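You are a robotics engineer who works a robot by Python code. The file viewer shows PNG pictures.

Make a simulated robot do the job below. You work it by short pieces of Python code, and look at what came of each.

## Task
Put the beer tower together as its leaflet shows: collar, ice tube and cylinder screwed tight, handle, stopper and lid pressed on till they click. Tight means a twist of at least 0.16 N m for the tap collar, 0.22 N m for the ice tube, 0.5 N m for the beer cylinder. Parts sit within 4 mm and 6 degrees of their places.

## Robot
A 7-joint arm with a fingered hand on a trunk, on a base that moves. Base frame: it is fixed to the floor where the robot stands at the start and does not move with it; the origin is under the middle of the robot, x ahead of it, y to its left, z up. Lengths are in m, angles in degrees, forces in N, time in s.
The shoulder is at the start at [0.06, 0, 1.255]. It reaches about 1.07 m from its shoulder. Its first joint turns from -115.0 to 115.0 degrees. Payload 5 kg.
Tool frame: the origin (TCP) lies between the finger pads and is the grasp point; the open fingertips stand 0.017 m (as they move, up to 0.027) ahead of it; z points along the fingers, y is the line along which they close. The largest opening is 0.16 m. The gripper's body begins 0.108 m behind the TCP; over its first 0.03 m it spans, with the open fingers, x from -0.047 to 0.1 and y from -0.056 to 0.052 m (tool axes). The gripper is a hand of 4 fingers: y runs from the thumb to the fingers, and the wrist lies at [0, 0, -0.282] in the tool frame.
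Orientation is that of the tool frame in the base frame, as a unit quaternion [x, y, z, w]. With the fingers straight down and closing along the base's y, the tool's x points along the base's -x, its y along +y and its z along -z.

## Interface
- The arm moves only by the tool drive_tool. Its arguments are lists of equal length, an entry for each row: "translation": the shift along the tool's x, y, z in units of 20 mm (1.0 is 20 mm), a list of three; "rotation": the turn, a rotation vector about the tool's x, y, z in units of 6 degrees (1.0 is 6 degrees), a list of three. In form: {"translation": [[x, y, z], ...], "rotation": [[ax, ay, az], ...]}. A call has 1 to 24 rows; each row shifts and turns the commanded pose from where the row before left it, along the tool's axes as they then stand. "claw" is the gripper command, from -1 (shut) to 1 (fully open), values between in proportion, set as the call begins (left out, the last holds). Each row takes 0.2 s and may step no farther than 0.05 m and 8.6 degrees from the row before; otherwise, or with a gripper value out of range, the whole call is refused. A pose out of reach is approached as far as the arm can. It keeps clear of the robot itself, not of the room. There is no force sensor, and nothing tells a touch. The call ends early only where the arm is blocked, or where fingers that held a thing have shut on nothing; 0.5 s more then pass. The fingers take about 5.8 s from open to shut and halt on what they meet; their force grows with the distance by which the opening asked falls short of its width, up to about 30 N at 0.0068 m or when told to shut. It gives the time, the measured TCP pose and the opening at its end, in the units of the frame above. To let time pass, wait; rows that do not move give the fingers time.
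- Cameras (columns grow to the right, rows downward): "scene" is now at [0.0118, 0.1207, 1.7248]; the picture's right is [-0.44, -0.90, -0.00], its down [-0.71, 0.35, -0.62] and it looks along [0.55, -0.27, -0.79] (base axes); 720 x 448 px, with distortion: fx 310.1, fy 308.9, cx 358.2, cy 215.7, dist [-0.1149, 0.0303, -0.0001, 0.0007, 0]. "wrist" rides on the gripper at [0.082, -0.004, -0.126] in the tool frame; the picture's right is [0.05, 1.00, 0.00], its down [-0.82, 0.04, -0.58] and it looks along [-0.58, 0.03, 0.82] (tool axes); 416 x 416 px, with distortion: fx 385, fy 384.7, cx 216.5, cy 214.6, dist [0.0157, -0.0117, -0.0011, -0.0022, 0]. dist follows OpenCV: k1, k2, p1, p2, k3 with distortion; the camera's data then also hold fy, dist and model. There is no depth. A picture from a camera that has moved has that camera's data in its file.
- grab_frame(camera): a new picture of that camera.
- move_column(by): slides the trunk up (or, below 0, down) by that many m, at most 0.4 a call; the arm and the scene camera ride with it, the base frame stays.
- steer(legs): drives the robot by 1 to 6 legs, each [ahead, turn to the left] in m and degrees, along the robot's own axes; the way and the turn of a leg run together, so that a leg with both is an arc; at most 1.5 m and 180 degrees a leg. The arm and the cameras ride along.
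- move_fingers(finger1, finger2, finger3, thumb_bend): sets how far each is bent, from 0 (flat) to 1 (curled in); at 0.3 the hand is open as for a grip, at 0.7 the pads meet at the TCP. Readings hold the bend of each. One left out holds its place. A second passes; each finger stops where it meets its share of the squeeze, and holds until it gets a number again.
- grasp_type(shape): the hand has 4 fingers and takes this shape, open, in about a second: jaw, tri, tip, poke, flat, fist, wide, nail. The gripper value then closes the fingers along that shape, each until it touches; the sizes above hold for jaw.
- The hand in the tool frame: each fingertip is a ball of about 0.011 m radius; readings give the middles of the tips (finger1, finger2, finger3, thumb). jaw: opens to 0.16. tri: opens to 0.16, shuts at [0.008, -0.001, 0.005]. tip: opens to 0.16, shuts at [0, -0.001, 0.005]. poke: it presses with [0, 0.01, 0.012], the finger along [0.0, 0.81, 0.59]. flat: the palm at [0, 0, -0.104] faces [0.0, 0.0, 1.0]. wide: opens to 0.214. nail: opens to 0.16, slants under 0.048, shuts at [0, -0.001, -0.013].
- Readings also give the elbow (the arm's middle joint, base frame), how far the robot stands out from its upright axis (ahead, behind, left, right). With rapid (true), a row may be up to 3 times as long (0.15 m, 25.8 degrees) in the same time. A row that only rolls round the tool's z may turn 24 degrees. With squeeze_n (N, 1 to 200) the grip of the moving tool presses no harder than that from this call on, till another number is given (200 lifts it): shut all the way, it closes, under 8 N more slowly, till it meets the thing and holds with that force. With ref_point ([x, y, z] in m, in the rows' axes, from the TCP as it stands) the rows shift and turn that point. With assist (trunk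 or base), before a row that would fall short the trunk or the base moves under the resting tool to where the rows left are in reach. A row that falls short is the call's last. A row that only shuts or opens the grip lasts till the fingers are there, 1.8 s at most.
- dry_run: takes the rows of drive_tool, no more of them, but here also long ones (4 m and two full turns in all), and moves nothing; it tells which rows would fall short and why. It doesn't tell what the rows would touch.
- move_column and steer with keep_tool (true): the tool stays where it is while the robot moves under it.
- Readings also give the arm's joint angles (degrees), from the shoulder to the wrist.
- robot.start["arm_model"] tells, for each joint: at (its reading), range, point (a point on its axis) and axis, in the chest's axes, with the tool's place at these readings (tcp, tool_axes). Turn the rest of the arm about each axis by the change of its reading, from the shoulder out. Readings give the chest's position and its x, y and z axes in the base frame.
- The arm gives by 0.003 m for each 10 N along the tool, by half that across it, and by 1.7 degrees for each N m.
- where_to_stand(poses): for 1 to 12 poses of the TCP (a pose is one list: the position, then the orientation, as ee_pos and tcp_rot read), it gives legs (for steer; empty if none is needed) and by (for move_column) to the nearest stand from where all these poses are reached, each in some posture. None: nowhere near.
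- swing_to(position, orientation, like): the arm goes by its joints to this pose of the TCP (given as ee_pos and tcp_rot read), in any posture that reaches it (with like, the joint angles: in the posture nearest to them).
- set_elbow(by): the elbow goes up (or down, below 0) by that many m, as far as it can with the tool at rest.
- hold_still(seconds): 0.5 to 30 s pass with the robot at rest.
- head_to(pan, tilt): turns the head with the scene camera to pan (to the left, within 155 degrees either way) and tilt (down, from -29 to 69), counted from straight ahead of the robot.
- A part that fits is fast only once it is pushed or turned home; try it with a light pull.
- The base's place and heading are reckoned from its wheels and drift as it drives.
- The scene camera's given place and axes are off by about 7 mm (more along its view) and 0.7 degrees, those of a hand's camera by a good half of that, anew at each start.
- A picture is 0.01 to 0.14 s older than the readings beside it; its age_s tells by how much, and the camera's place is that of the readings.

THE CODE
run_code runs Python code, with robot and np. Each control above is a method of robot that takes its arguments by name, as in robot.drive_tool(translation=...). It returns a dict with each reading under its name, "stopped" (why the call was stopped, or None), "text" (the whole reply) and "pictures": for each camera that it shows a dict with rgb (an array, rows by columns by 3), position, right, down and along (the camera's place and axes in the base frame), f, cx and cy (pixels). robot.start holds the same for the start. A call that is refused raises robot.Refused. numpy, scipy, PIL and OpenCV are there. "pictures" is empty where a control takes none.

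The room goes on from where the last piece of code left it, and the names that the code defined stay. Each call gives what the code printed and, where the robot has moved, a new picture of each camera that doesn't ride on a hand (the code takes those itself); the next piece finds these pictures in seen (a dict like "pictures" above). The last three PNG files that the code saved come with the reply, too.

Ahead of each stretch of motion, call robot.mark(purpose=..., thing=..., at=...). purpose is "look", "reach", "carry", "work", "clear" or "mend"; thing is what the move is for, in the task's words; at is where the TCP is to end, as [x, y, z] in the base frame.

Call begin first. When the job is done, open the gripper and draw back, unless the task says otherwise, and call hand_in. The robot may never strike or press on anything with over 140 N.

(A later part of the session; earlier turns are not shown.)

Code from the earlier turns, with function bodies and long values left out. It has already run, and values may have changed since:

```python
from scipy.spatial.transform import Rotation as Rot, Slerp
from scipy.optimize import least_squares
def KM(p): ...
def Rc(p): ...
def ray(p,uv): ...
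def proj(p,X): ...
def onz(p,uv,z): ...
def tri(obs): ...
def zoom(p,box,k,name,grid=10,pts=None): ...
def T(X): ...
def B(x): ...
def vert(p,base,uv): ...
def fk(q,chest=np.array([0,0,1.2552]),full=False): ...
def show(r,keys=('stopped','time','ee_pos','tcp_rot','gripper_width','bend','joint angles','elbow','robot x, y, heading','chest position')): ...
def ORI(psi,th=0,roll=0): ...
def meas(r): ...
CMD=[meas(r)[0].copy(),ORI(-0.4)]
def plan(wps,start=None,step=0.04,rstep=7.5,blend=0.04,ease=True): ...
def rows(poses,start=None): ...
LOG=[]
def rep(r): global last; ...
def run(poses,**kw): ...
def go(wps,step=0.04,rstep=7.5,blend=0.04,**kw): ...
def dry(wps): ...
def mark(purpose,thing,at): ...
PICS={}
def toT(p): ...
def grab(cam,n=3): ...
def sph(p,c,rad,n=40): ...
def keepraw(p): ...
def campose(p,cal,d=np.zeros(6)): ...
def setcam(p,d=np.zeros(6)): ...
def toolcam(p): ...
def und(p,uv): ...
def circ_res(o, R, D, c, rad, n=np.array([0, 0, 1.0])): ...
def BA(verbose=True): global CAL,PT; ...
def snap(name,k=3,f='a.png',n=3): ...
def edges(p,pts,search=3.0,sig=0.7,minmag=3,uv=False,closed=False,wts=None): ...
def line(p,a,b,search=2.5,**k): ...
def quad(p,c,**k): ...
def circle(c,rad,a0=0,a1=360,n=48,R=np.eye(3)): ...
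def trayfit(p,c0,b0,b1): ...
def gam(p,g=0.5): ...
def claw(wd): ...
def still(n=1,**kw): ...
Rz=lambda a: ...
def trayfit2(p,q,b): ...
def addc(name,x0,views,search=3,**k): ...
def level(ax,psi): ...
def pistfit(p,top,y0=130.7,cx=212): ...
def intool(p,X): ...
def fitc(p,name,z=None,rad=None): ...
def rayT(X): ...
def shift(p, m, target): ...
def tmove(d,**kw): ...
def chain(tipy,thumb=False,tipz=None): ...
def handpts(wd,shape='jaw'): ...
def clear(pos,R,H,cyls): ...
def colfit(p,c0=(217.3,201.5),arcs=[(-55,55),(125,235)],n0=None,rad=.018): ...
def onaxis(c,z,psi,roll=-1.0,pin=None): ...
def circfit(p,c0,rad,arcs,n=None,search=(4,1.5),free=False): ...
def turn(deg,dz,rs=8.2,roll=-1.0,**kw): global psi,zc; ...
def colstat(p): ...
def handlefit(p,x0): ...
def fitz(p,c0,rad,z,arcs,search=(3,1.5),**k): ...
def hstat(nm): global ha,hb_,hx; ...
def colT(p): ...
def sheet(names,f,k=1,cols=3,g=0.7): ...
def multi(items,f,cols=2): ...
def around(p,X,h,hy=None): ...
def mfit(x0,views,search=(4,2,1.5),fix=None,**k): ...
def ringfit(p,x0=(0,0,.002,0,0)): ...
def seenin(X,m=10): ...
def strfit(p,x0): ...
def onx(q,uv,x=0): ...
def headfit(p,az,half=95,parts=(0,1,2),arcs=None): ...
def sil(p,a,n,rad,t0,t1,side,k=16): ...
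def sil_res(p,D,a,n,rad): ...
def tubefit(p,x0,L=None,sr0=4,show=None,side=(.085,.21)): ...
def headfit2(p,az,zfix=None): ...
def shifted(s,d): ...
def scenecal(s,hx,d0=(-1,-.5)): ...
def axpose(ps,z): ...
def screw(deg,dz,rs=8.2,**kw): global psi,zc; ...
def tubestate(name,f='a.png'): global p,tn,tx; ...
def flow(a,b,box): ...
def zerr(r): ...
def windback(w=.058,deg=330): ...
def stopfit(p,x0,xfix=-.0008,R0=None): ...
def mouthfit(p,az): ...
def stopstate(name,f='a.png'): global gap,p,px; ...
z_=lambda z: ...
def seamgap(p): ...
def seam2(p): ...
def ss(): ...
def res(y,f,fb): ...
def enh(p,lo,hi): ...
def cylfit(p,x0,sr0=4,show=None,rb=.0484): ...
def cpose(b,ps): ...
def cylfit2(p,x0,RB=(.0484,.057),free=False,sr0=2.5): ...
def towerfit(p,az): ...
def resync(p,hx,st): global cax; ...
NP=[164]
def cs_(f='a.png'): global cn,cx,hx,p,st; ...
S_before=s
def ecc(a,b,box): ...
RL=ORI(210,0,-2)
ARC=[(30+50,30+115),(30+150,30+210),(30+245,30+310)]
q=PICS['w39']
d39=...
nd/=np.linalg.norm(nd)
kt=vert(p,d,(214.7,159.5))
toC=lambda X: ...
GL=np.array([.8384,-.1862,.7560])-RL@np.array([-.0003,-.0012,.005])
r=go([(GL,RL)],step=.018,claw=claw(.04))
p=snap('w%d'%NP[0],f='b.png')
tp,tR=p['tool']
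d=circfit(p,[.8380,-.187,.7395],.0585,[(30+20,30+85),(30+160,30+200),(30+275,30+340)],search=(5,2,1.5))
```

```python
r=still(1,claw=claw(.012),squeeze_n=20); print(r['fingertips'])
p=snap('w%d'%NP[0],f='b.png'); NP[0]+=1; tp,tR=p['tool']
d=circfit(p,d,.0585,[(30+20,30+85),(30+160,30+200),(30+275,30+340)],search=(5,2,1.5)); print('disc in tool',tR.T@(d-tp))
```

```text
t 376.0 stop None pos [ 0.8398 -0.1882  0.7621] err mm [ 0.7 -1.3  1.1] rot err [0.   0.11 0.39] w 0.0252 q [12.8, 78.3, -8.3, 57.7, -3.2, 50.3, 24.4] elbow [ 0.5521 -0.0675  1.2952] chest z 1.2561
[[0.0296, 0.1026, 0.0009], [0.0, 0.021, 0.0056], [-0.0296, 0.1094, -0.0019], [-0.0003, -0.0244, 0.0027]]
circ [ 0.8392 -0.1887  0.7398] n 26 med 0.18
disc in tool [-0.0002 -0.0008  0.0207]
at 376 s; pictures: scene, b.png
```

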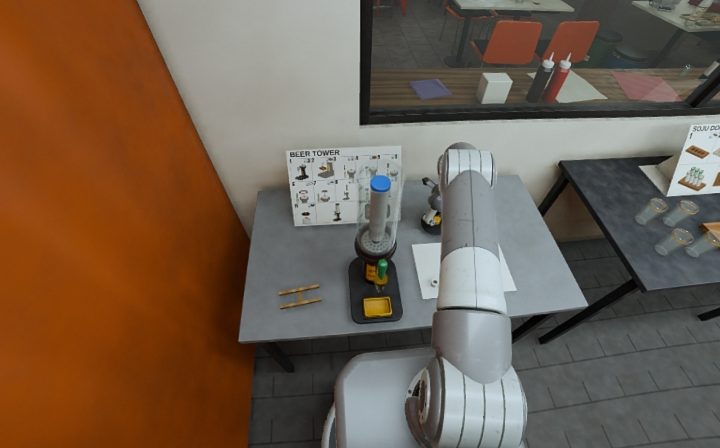

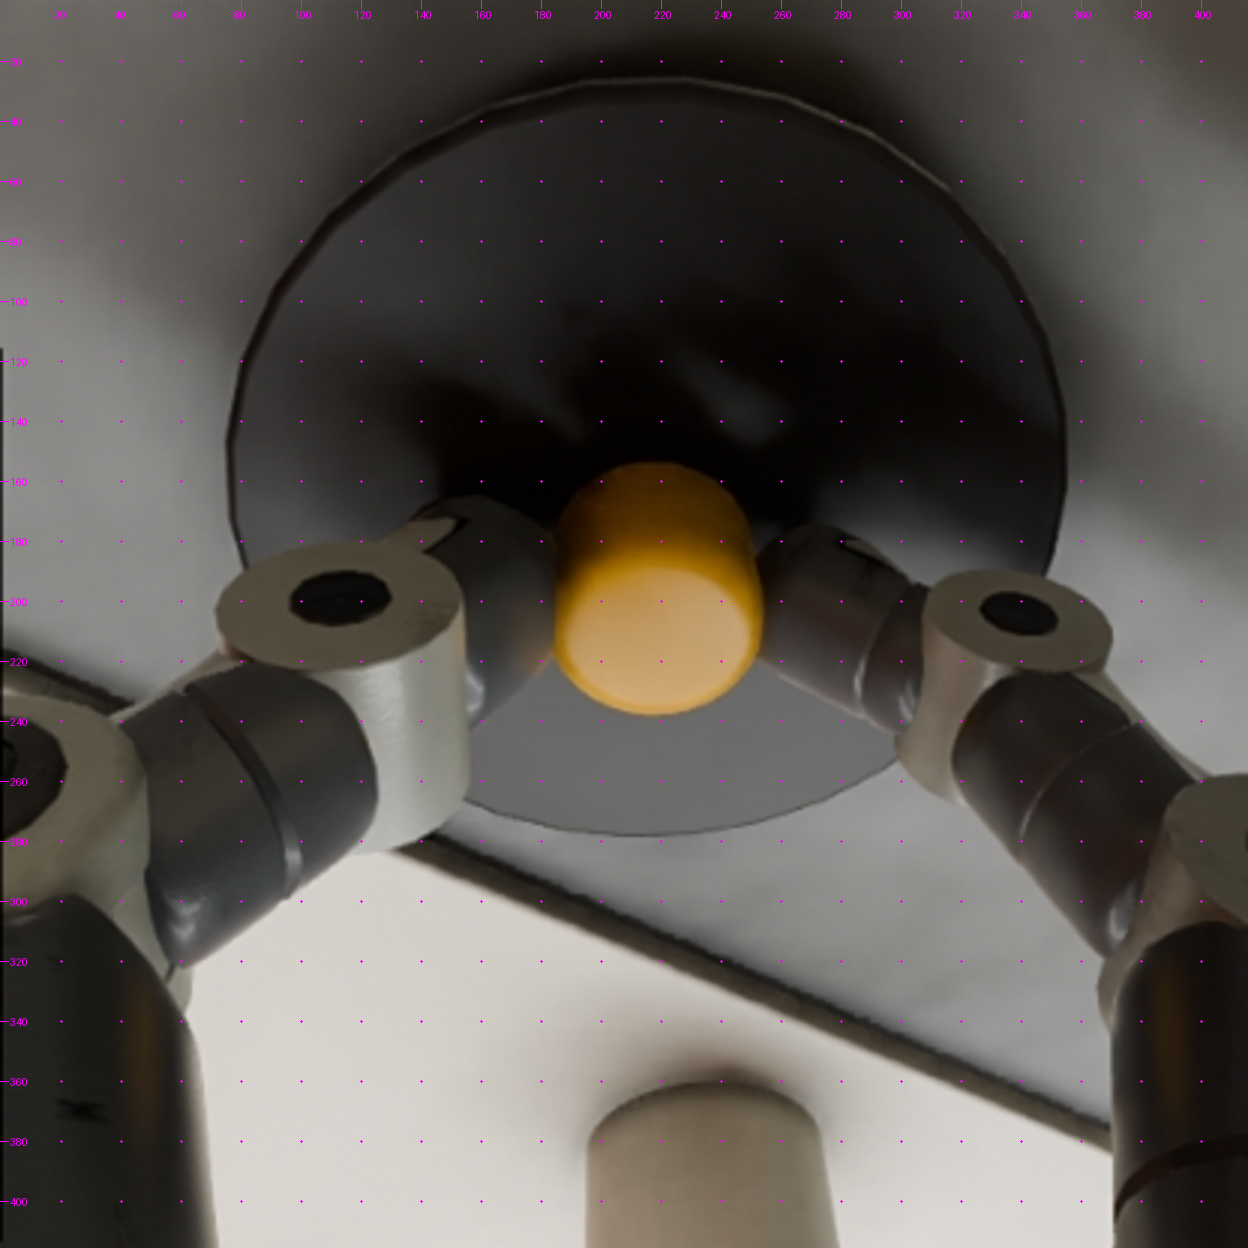

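```python
mark('carry','lid',[.633,.0847,1.258])
r=go([z_(CMD[0][2]+.024)],step=.012); print(r['fingertips'])
p=snap('w%d'%NP[0],f='b.png'); NP[0]+=1; tp,tR=p['tool']
d=circfit(p,d+[0,0,.024],.0585,[(30+20,30+85),(30+160,30+200),(30+275,30+340)],search=(5,2,1.5)); print('disc in tool',tR.T@(d-tp))
```

```text
t 376.9 stop None pos [ 0.84   -0.1864  0.7848] err mm [ 0.8  0.6 -0.2] rot err [0.   0.11 0.39] w 0.0252 q [12.6, 75.2, -8.5, 60.2, -3.4, 51.0, 24.0] elbow [ 0.5481 -0.0661  1.3165] chest z 1.256
[[0.0296, 0.1026, 0.0009], [0.0, 0.021, 0.0056], [-0.0296, 0.1094, -0.0019], [-0.0003, -0.0244, 0.0027]]
circ [ 0.8396 -0.1886  0.7653] n 26 med 0.24
disc in tool [-0.0001 -0.0007  0.0209]
at 377 s; pictures: scene, b.png
```

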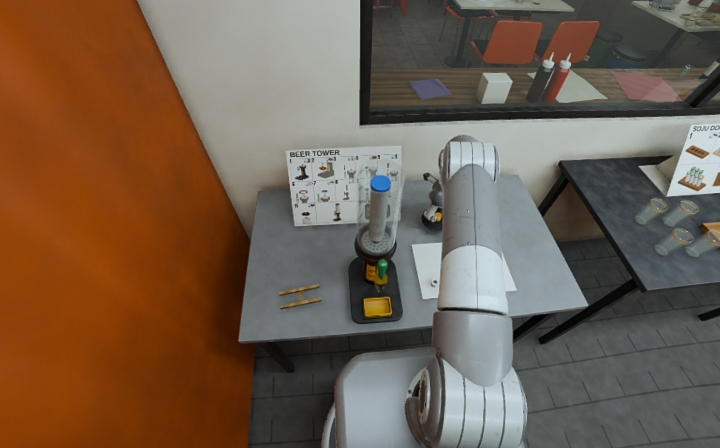

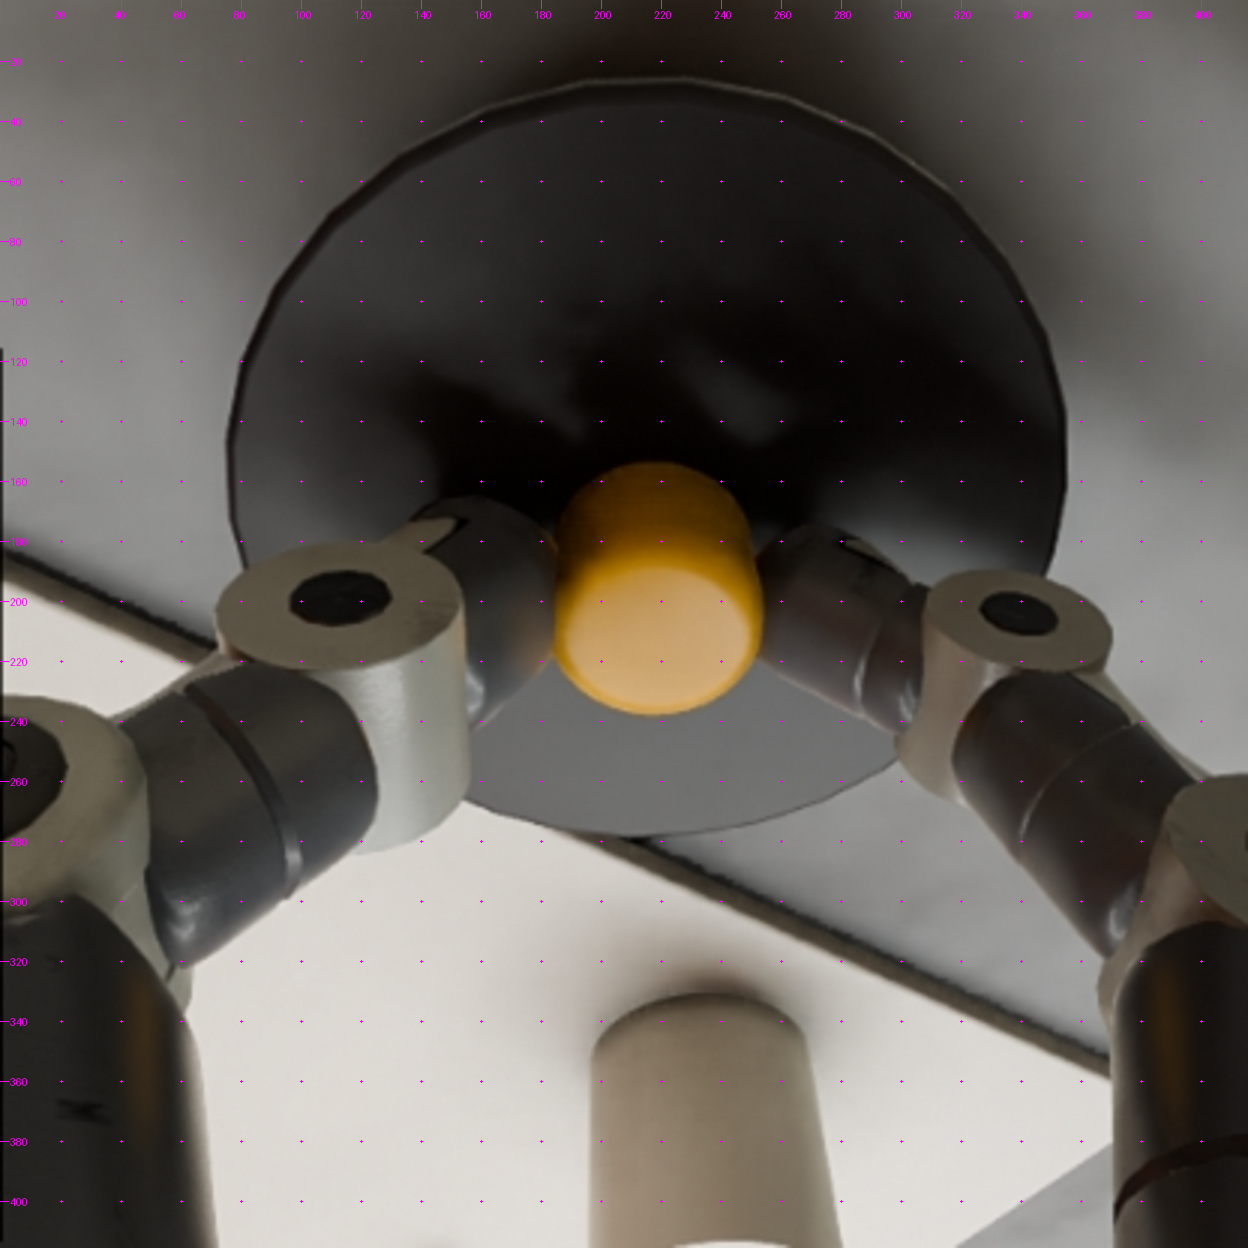

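```python
LIDT=np.array([-.0001,-.0007,.0209]); CT=np.array([.6332,.0848,1.2298])
lidpose=lambda ztop,xy=None,R=None:(np.r_[CT[:2] if xy is None else xy,ztop]-(RL if R is None else R)@LIDT,RL if R is None else R)
hv=lidpose(CT[2]+.017+.032)
r=go([([*GL[:2],.98],RL),([.775,-.105,1.31],RL),([.66,.05,1.315],RL),hv],blend=.08); print(r['fingertips'])
p=snap('w%d'%NP[0],f='b.png'); NP[0]+=1; tp,tR=p['tool']; print(NP[0]-1,'pic err',(tp-CMD[0])*1e3,np.degrees(Rot.from_matrix(tR@CMD[1].T).as_rotvec()))
LA=[(30+20,30+85),(30+160,30+200),(30+275,30+340)]
d=circfit(p,tp+tR@LIDT,.0585,LA,search=(3,2,1.5)); print('disc in tool',tR.T@(d-tp))
zoom(gam(p,.7),(70,0,360,150),5,'a.png',20,np.vstack([circle(CT,.0555,-50,110,17),circle(CT,.052,-50,110,17)]))
```

```text
Traceback (most recent call last):
  File "code215", line 4, in <module>
    r=go([([*GL[:2],.98],RL),([.775,-.105,1.31],RL),([.66,.05,1.315],RL),hv],blend=.08); print(r['fingertips'])
  File "code7", line 47, in go
    def go(wps,step=0.04,rstep=7.5,blend=0.04,**kw): return run(plan(wps,step=step,rstep=rstep,blend=blend),**kw)
                                                            ~~~^^^^^^^^^^^^^^^^^^^^^^^^^^^^^^^^^^^^^^^^^^^^^^^^^^
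  File "code7", line 42, in run
    r=robot.drive_tool(translation=tr,rotation=ro,**kw)
Refused: row 18 steps farther than a row can; nothing moved
at 377 s; pictures: scene
```

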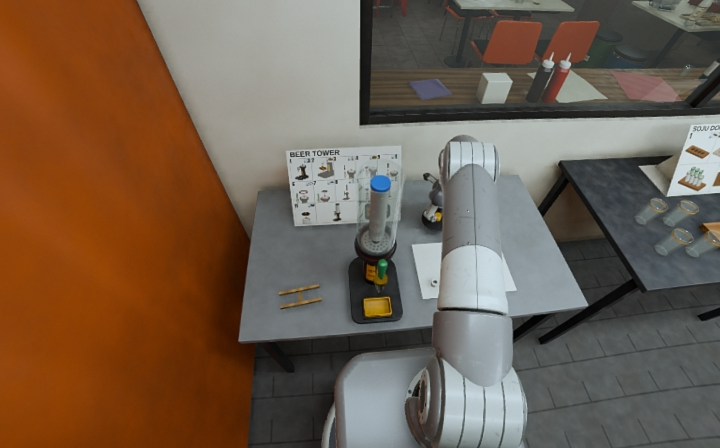

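```python
P=plan([([*GL[:2],.98],RL),([.775,-.105,1.335],RL),hv],blend=.08,step=.036)
st_=np.linalg.norm(np.diff([CMD[0]]+[x[0] for x in P],axis=0),axis=1); print(len(P),st_.round(3))
for x in P: print(x[0].round(3),round(np.hypot(*(x[0][:2]-CT[:2]))-.114,3),round(x[0][2]-.038-CT[2],3))
assert st_.max()<.049 and len(P)<=24 and all(np.hypot(*(x[0][:2]-CT[:2]))>.17 or x[0][2]-.038-CT[2]>.028 for x in P)
r=run(P); print(r['fingertips'])
p=snap('w%d'%NP[0],f='b.png'); NP[0]+=1; tp,tR=p['tool']; print(NP[0]-1,'pic err',(tp-CMD[0])*1e3,np.degrees(Rot.from_matrix(tR@CMD[1].T).as_rotvec()))
LA=[(30+20,30+85),(30+160,30+200),(30+275,30+340)]
d=circfit(p,tp+tR@LIDT,.0585,LA,search=(3,2,1.5)); print('disc in tool',tR.T@(d-tp))
zoom(gam(p,.7),(70,0,360,150),5,'a.png',20,np.vstack([circle(CT,.0555,-50,110,17),circle(CT,.052,-50,110,17)]))
```

```text
24 [0.017 0.035 0.035 0.035 0.035 0.035 0.035 0.035 0.035 0.035 0.035 0.035 0.035 0.035 0.034 0.029 0.026 0.028 0.032 0.035 0.035 0.035 0.035 0.017]
[ 0.839 -0.187  0.803] 0.227 -0.465
[ 0.839 -0.187  0.838] 0.227 -0.43
[ 0.839 -0.187  0.872] 0.227 -0.395
[ 0.839 -0.187  0.907] 0.227 -0.36
[ 0.838 -0.186  0.942] 0.225 -0.326
[ 0.836 -0.183  0.977] 0.222 -0.291
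[ 0.832 -0.178  1.011] 0.216 -0.257
[ 0.827 -0.172  1.045] 0.208 -0.223
[ 0.821 -0.164  1.078] 0.198 -0.19
[ 0.815 -0.157  1.112] 0.188 -0.156
[ 0.809 -0.149  1.145] 0.179 -0.122
[ 0.803 -0.141  1.179] 0.169 -0.089
[ 0.797 -0.133  1.212] 0.159 -0.055
[ 0.791 -0.126  1.246] 0.149 -0.022
[ 0.784 -0.117  1.278] 0.138 0.01
[ 0.775 -0.104  1.302] 0.122 0.034
[ 0.762 -0.087  1.317] 0.101 0.05
[ 0.746 -0.066  1.324] 0.074 0.057
[ 0.726 -0.04   1.323] 0.042 0.055
[ 0.706 -0.012  1.318] 0.007 0.05
[0.685 0.016 1.313] -0.028 0.045
[0.664 0.043 1.307] -0.062 0.04
[0.644 0.071 1.302] -0.097 0.034
[0.633 0.085 1.3  ] -0.114 0.032
t 382.2 stop None pos [0.6328 0.084  1.3   ] err mm [-0.5 -0.9  0.3] rot err [0.   0.11 0.5 ] w 0.0252 q [-16.5, 3.8, -8.1, 100.2, -27.7, 89.5, 41.6] elbow [0.2422 0.0372 1.6375] chest z 1.2561
[[0.0295, 0.1034, 0.0026], [0.0, 0.021, 0.0056], [-0.0296, 0.1094, -0.0019], [-0.0003, -0.0244, 0.0027]]
178 pic err [-0.317  -0.4316  0.167 ] [-0.0088 -0.0448  0.3488]
circ [0.633  0.0844 1.2786] n 26 med 0.24
disc in tool [ 0.     -0.0007  0.0213]
at 382 s; pictures: scene, b.png, a.png
```

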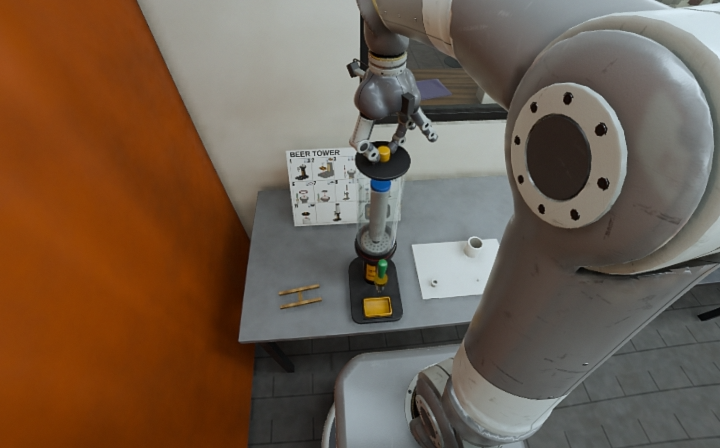

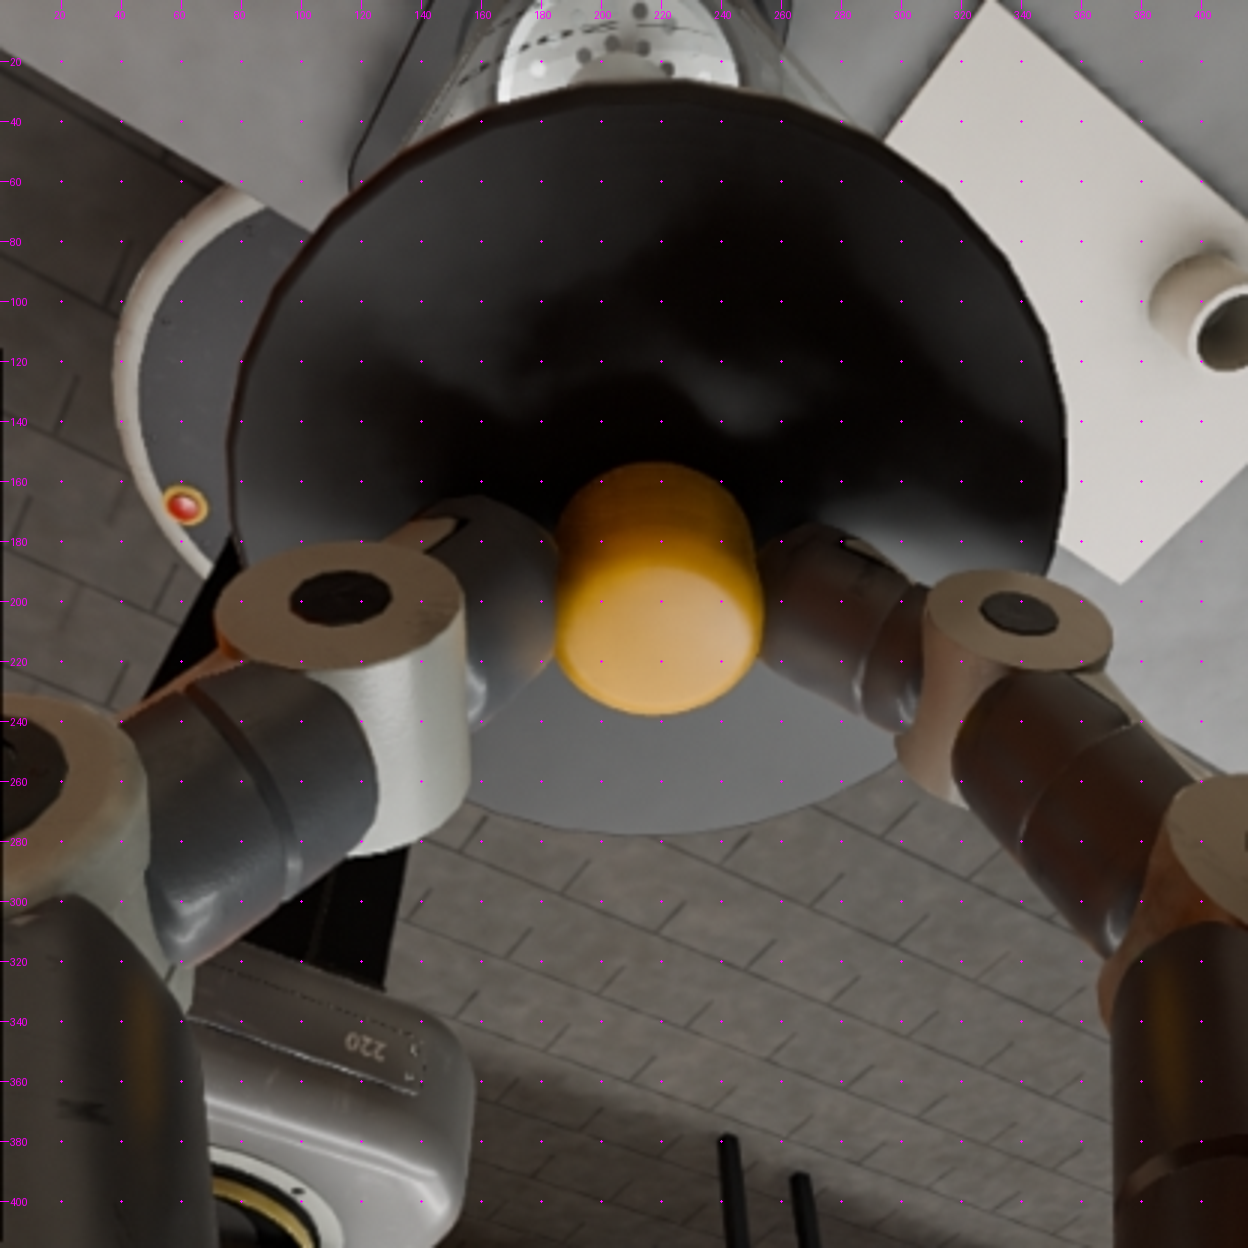

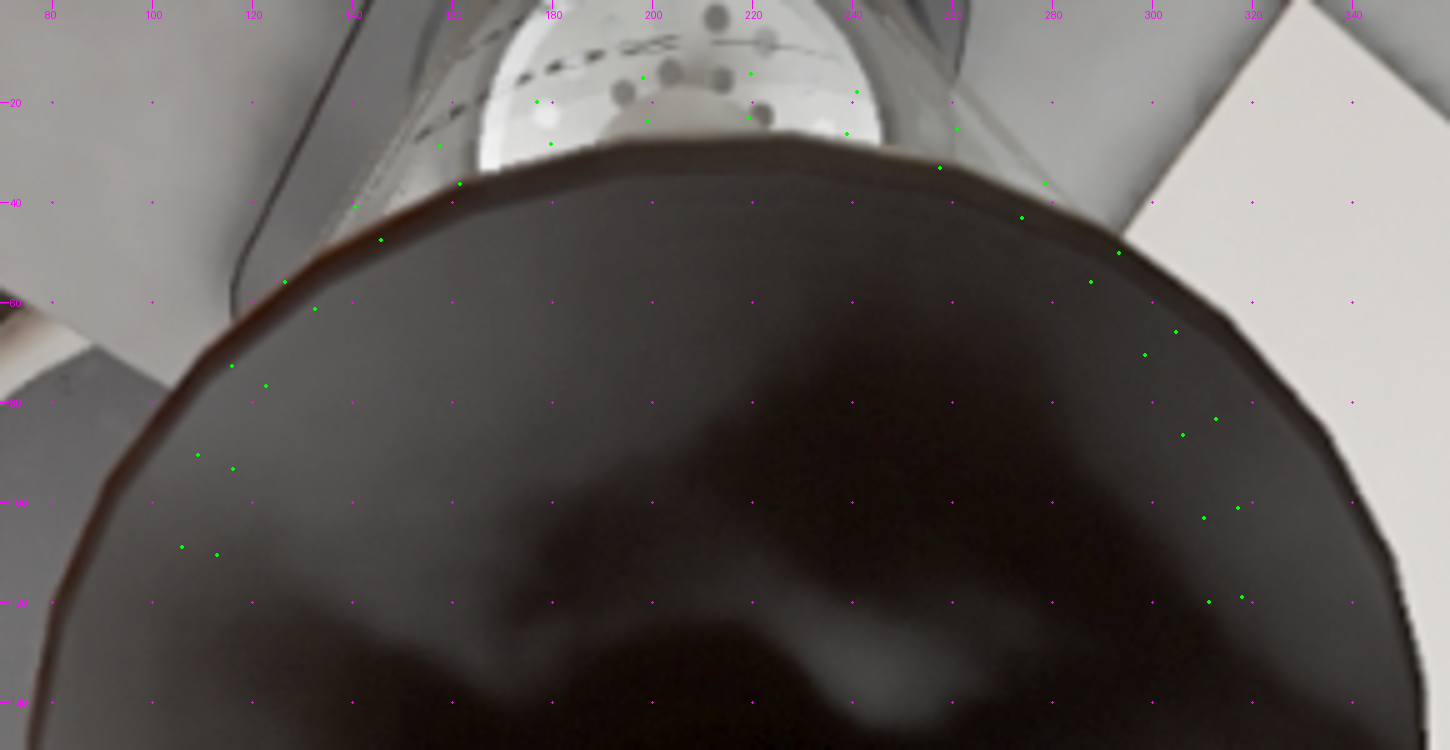

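```python
pp=grab('wrist',12); q=dict(p); q['rgb']=pp['rgb']
def stretch(p,lo,hi):
    q=dict(p); q['rgb']=np.clip((p['rgb'].astype(float)-lo)/(hi-lo)*255,0,255).astype(np.uint8); return q
pts=np.vstack([circle(CT,.0555,-20,80,11),circle(CT,.052,-20,80,11)])
multi([(stretch(q,150,240),(125,0,295,55),8,pts),(stretch(q,70,160),(125,0,295,55),8,pts)],'a.png',1)
s=grab('scene',6); zoom(s,(340,125,425,215),11,'b.png',20,None)
```

```text
at 382 s; pictures: a.png, b.png
```

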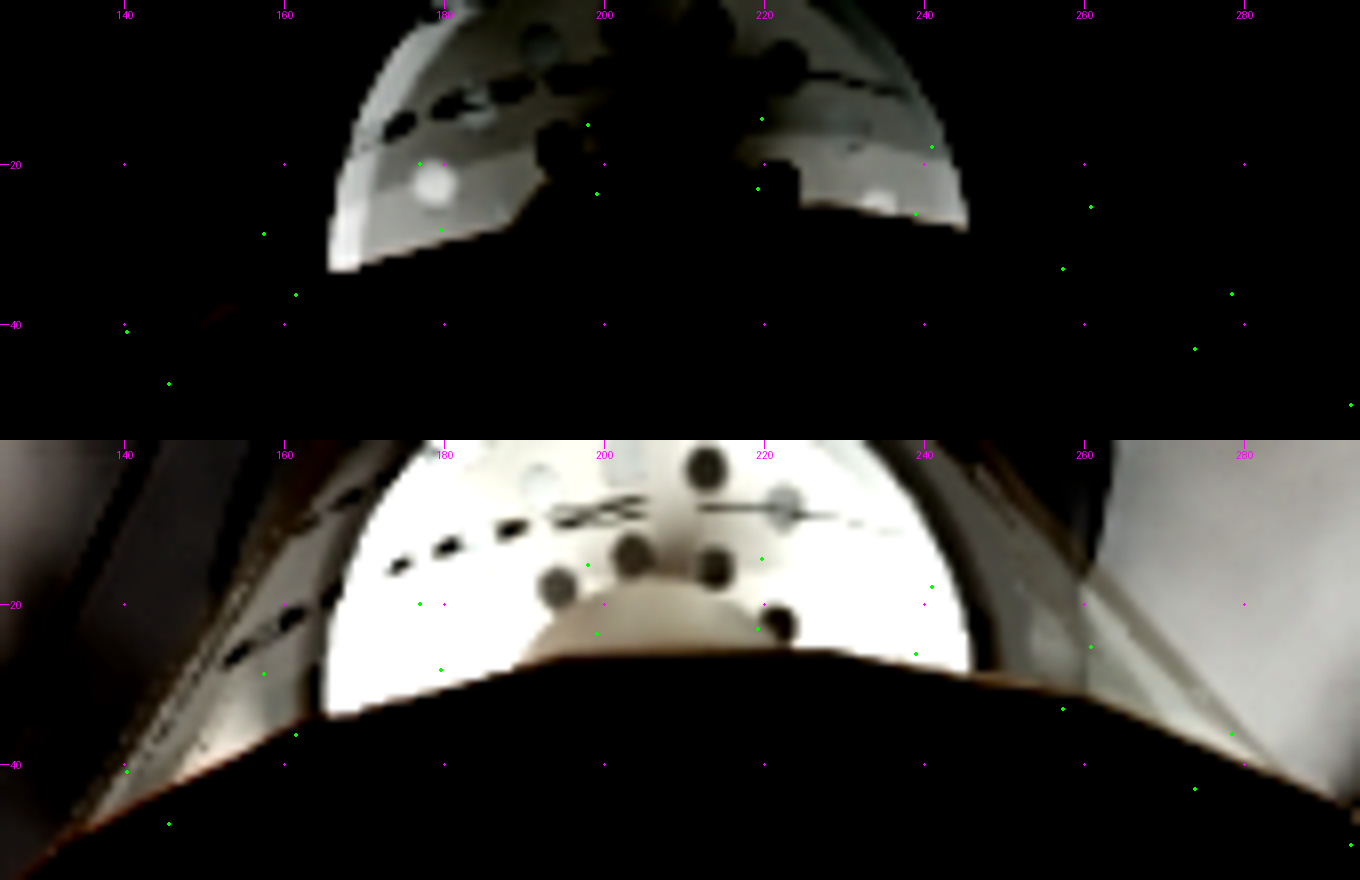

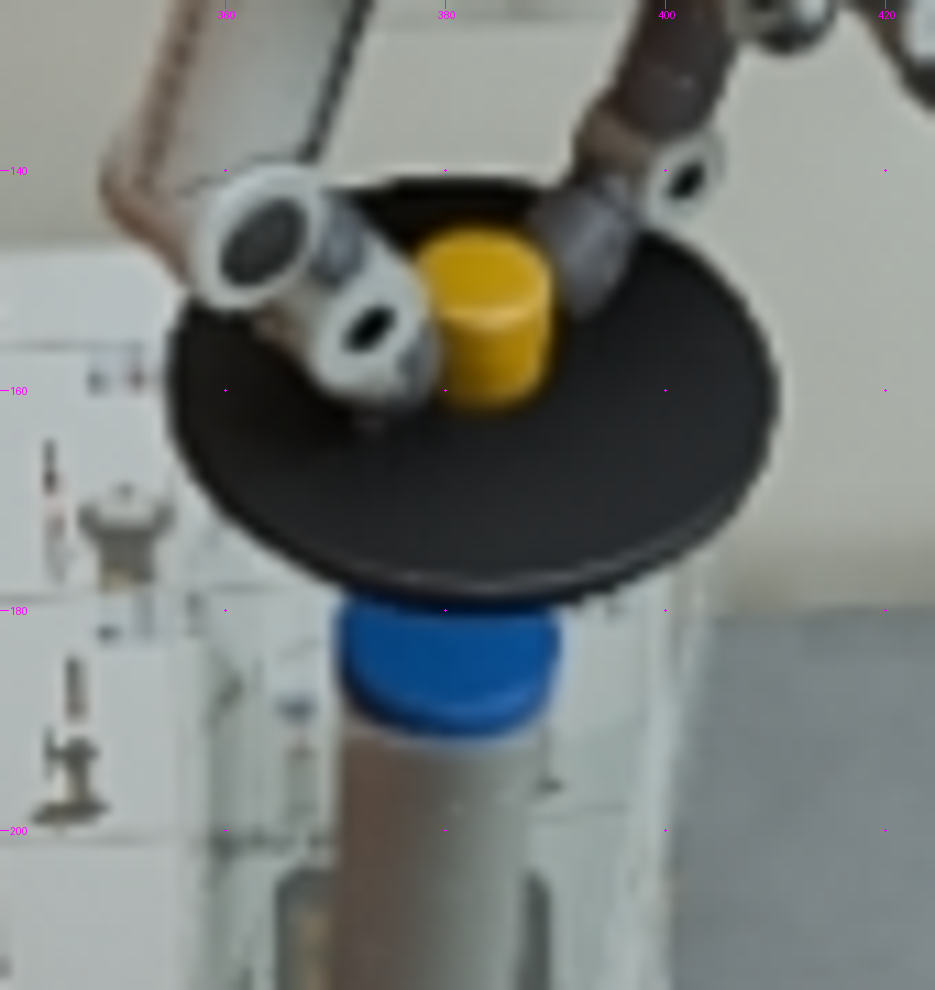

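```python
LXY=np.array([.6331,.0849])
mark('carry','lid',lidpose(1.238,LXY)[0])
r=run([lidpose(z,LXY) for z in (1.270,1.259,1.251,1.247,1.244,1.241,1.238)]); print(r['fingertips'])
def ls_(f='a.png',g='b.png'):
    global p,s,d,tp,tR
    p=snap('w%d'%NP[0],f=f); NP[0]+=1; tp,tR=p['tool']; print(NP[0]-1,'pic err',(tp-CMD[0])*1e3,np.degrees(Rot.from_matrix(tR@CMD[1].T).as_rotvec()))
    d=circfit(p,tp+tR@LIDT,.0585,LA,search=(3,2,1.5)); print('disc in tool',tR.T@(d-tp))
    s=grab('scene',8); SL.append(s); zoom(s,(340,135,425,215),11,g,20,None)
SL=[s]; ls_()
```

```text
t 383.8 stop None pos [0.634  0.0858 1.2591] err mm [0.9 0.8 0.2] rot err [0.05 0.   0.39] w 0.0249 q [-16.3, 5.1, -8.0, 104.7, -24.7, 82.3, 44.4] elbow [0.2489 0.0401 1.6374] chest z 1.2561
[[0.0295, 0.1034, 0.0026], [-0.0005, 0.0209, 0.0056], [-0.0296, 0.1081, -0.001], [-0.0003, -0.0244, 0.0027]]
179 pic err [-0.2583 -0.6392  0.5635] [ 0.1685 -0.0045  0.4694]
circ [0.6329 0.0844 1.238 ] n 26 med 0.23
disc in tool [-0.     -0.0007  0.0214]
at 384 s; pictures: scene, a.png, b.png
```

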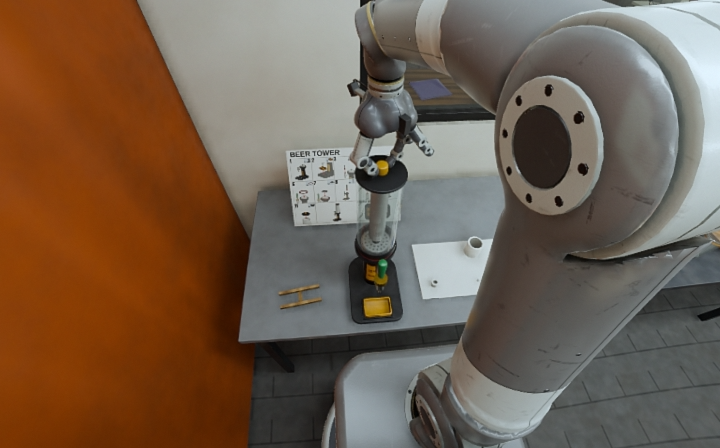

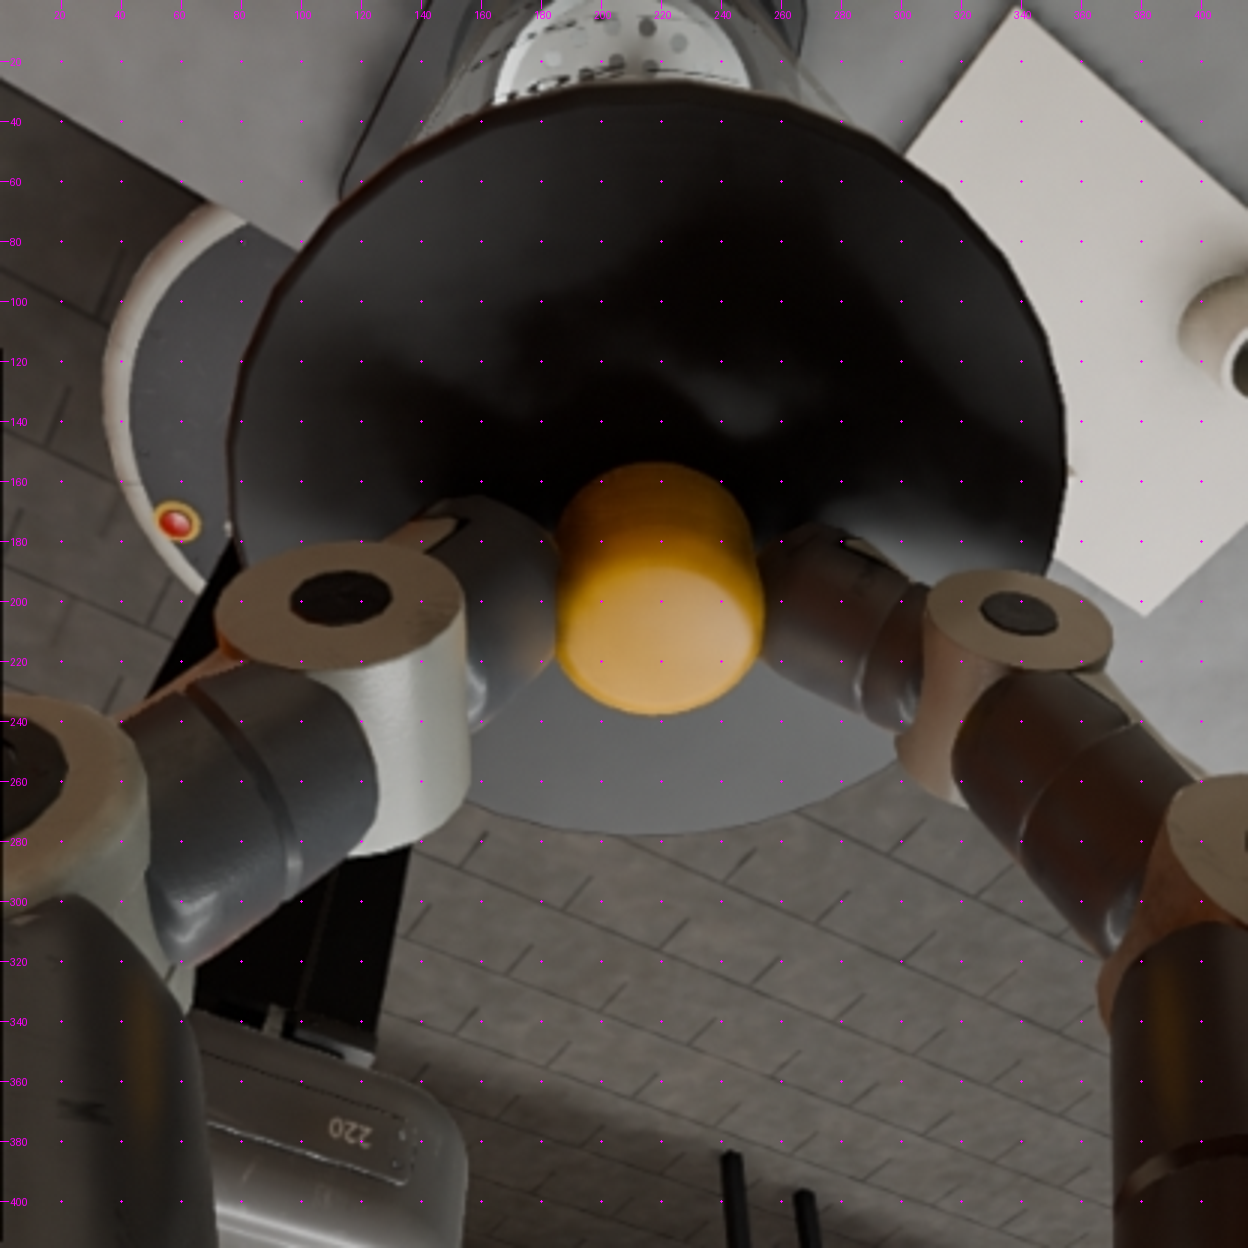

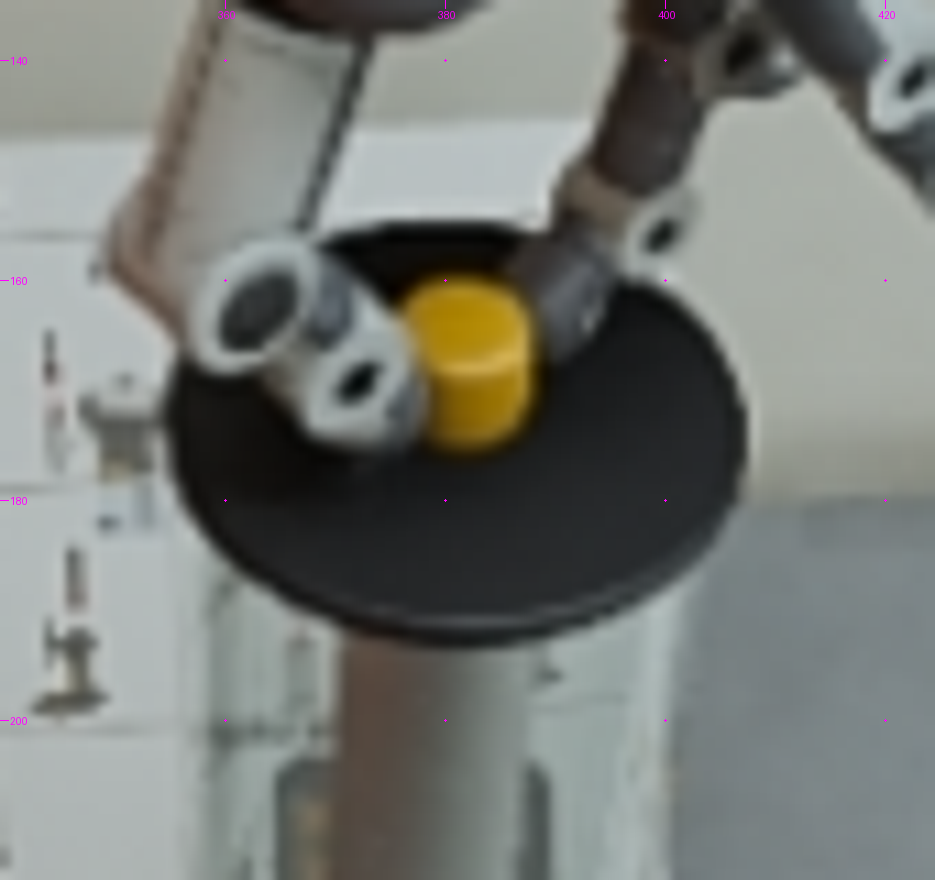

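```python
mark('work','lid',lidpose(1.236,LXY)[0])
r=run([lidpose(z,LXY) for z in (1.2355,1.233,1.2305,1.228)],squeeze_n=30); print(r['fingertips'])
ls_()
```

```text
t 385.0 stop None pos [0.6336 0.0853 1.2573] err mm [0.5 0.3 8.4] rot err [ 0.16 -0.45  0.4 ] w 0.0245 q [-16.3, 5.1, -8.0, 105.3, -24.4, 81.2, 44.9] elbow [0.2489 0.0401 1.6374] chest z 1.2562
[[0.0298, 0.1085, -0.0007], [-0.0002, 0.0211, 0.0052], [-0.03, 0.1022, 0.0027], [-0.0002, -0.0234, 0.0036]]
180 pic err [ 0.5898 -0.8022  7.9061] [ 0.0704 -0.4727  0.3125]
circ [0.6341 0.0838 1.2365] n 26 med 0.21
disc in tool [-0.     -0.0002  0.0203]
at 385 s; pictures: scene, a.png, b.png
```

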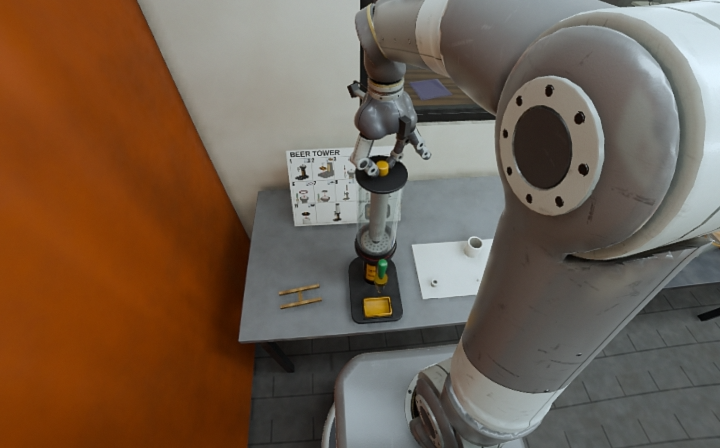

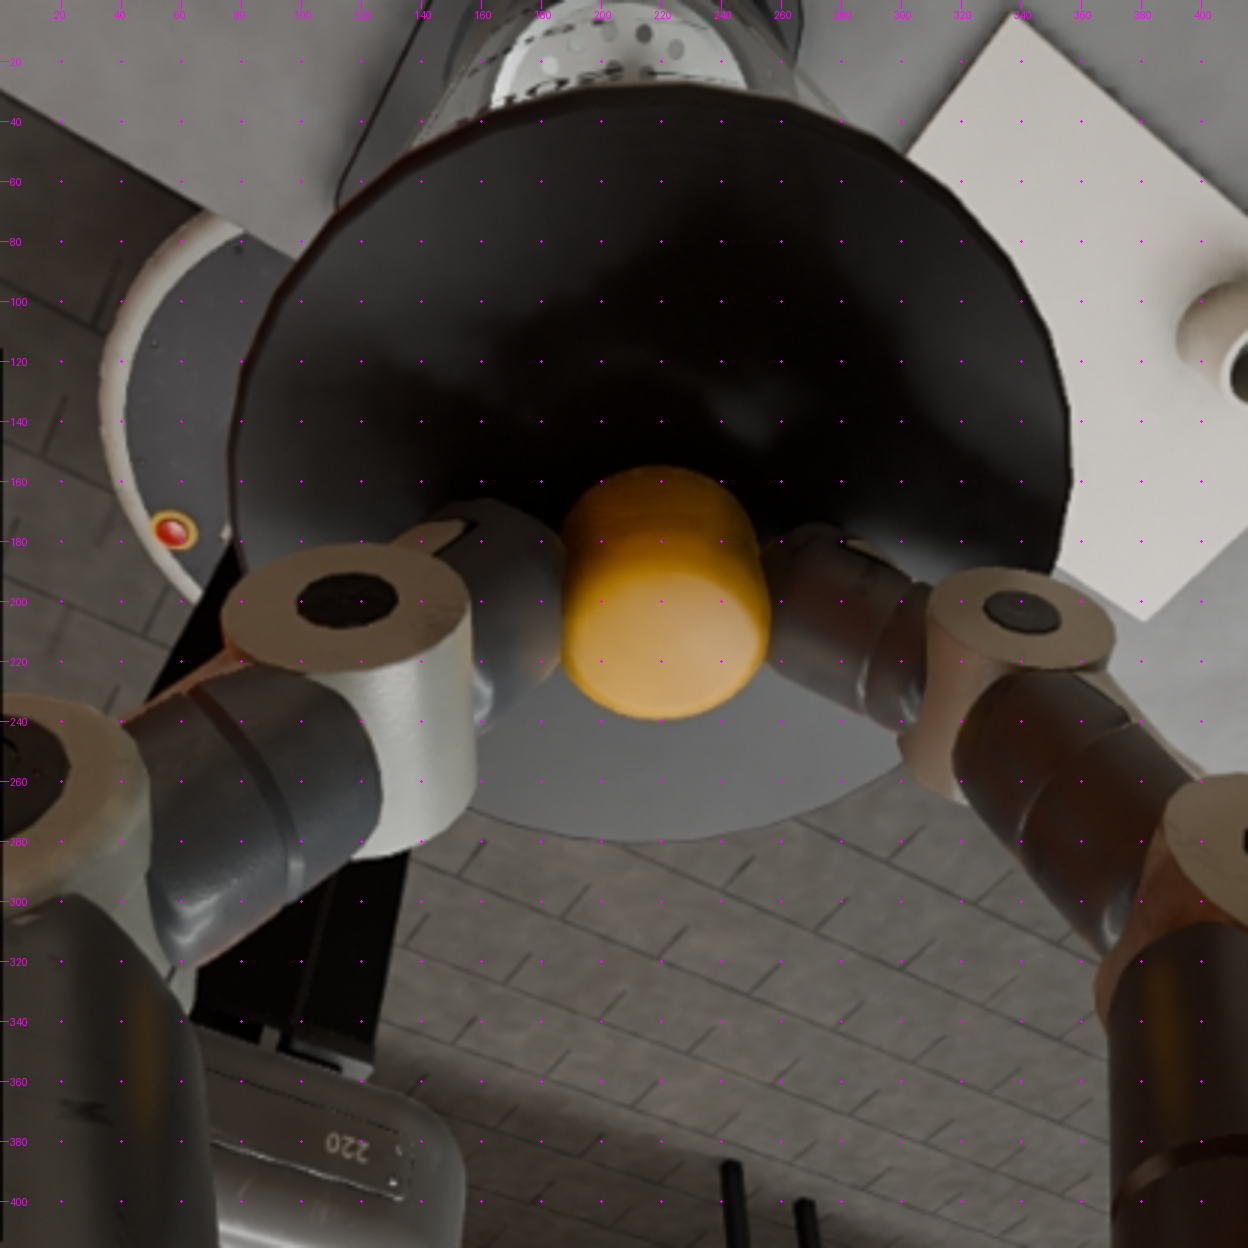

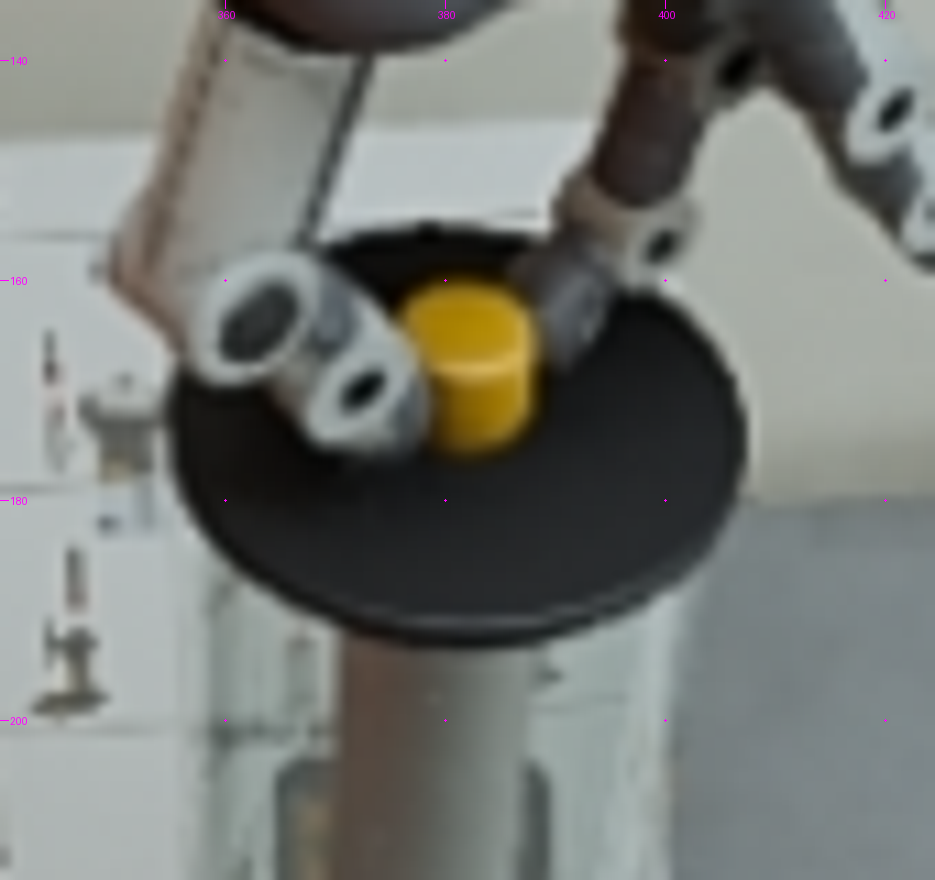

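```python
r=run([lidpose(z,LXY) for z in (1.2255,1.223,1.221,1.219)]); print(r['fingertips'])
ls_()
print('base',ecc(S_before,s,(340,285,410,328)),'head',ecc(SL[1],s,(350,225,402,285)))
```

```text
t 386.2 stop None pos [0.6335 0.0859 1.2547] err mm [ 0.3  0.9 14.8] rot err [ 0.37 -0.61  0.29] w 0.0272 q [-16.3, 5.1, -7.9, 105.5, -24.0, 80.5, 45.2] elbow [0.2489 0.0401 1.6374] chest z 1.2553
[[0.0298, 0.1085, -0.0007], [0.0, 0.022, 0.0052], [-0.03, 0.1022, 0.0027], [-0.0005, -0.0218, 0.0023]]
181 pic err [-1.3817  1.845  15.5783] [ 0.2699 -0.7002  0.2804]
circ [0.6325 0.0858 1.2366] n 26 med 0.18
disc in tool [-0.0001  0.0006  0.0189]
base (0.9922204582751385, np.float32(0.18689345), array([-0.086 , -0.2222])) head (0.9905545784249952, np.float32(-0.07173381), array([-0.1087, -0.2927]))
at 386 s; pictures: scene, a.png, b.png
```

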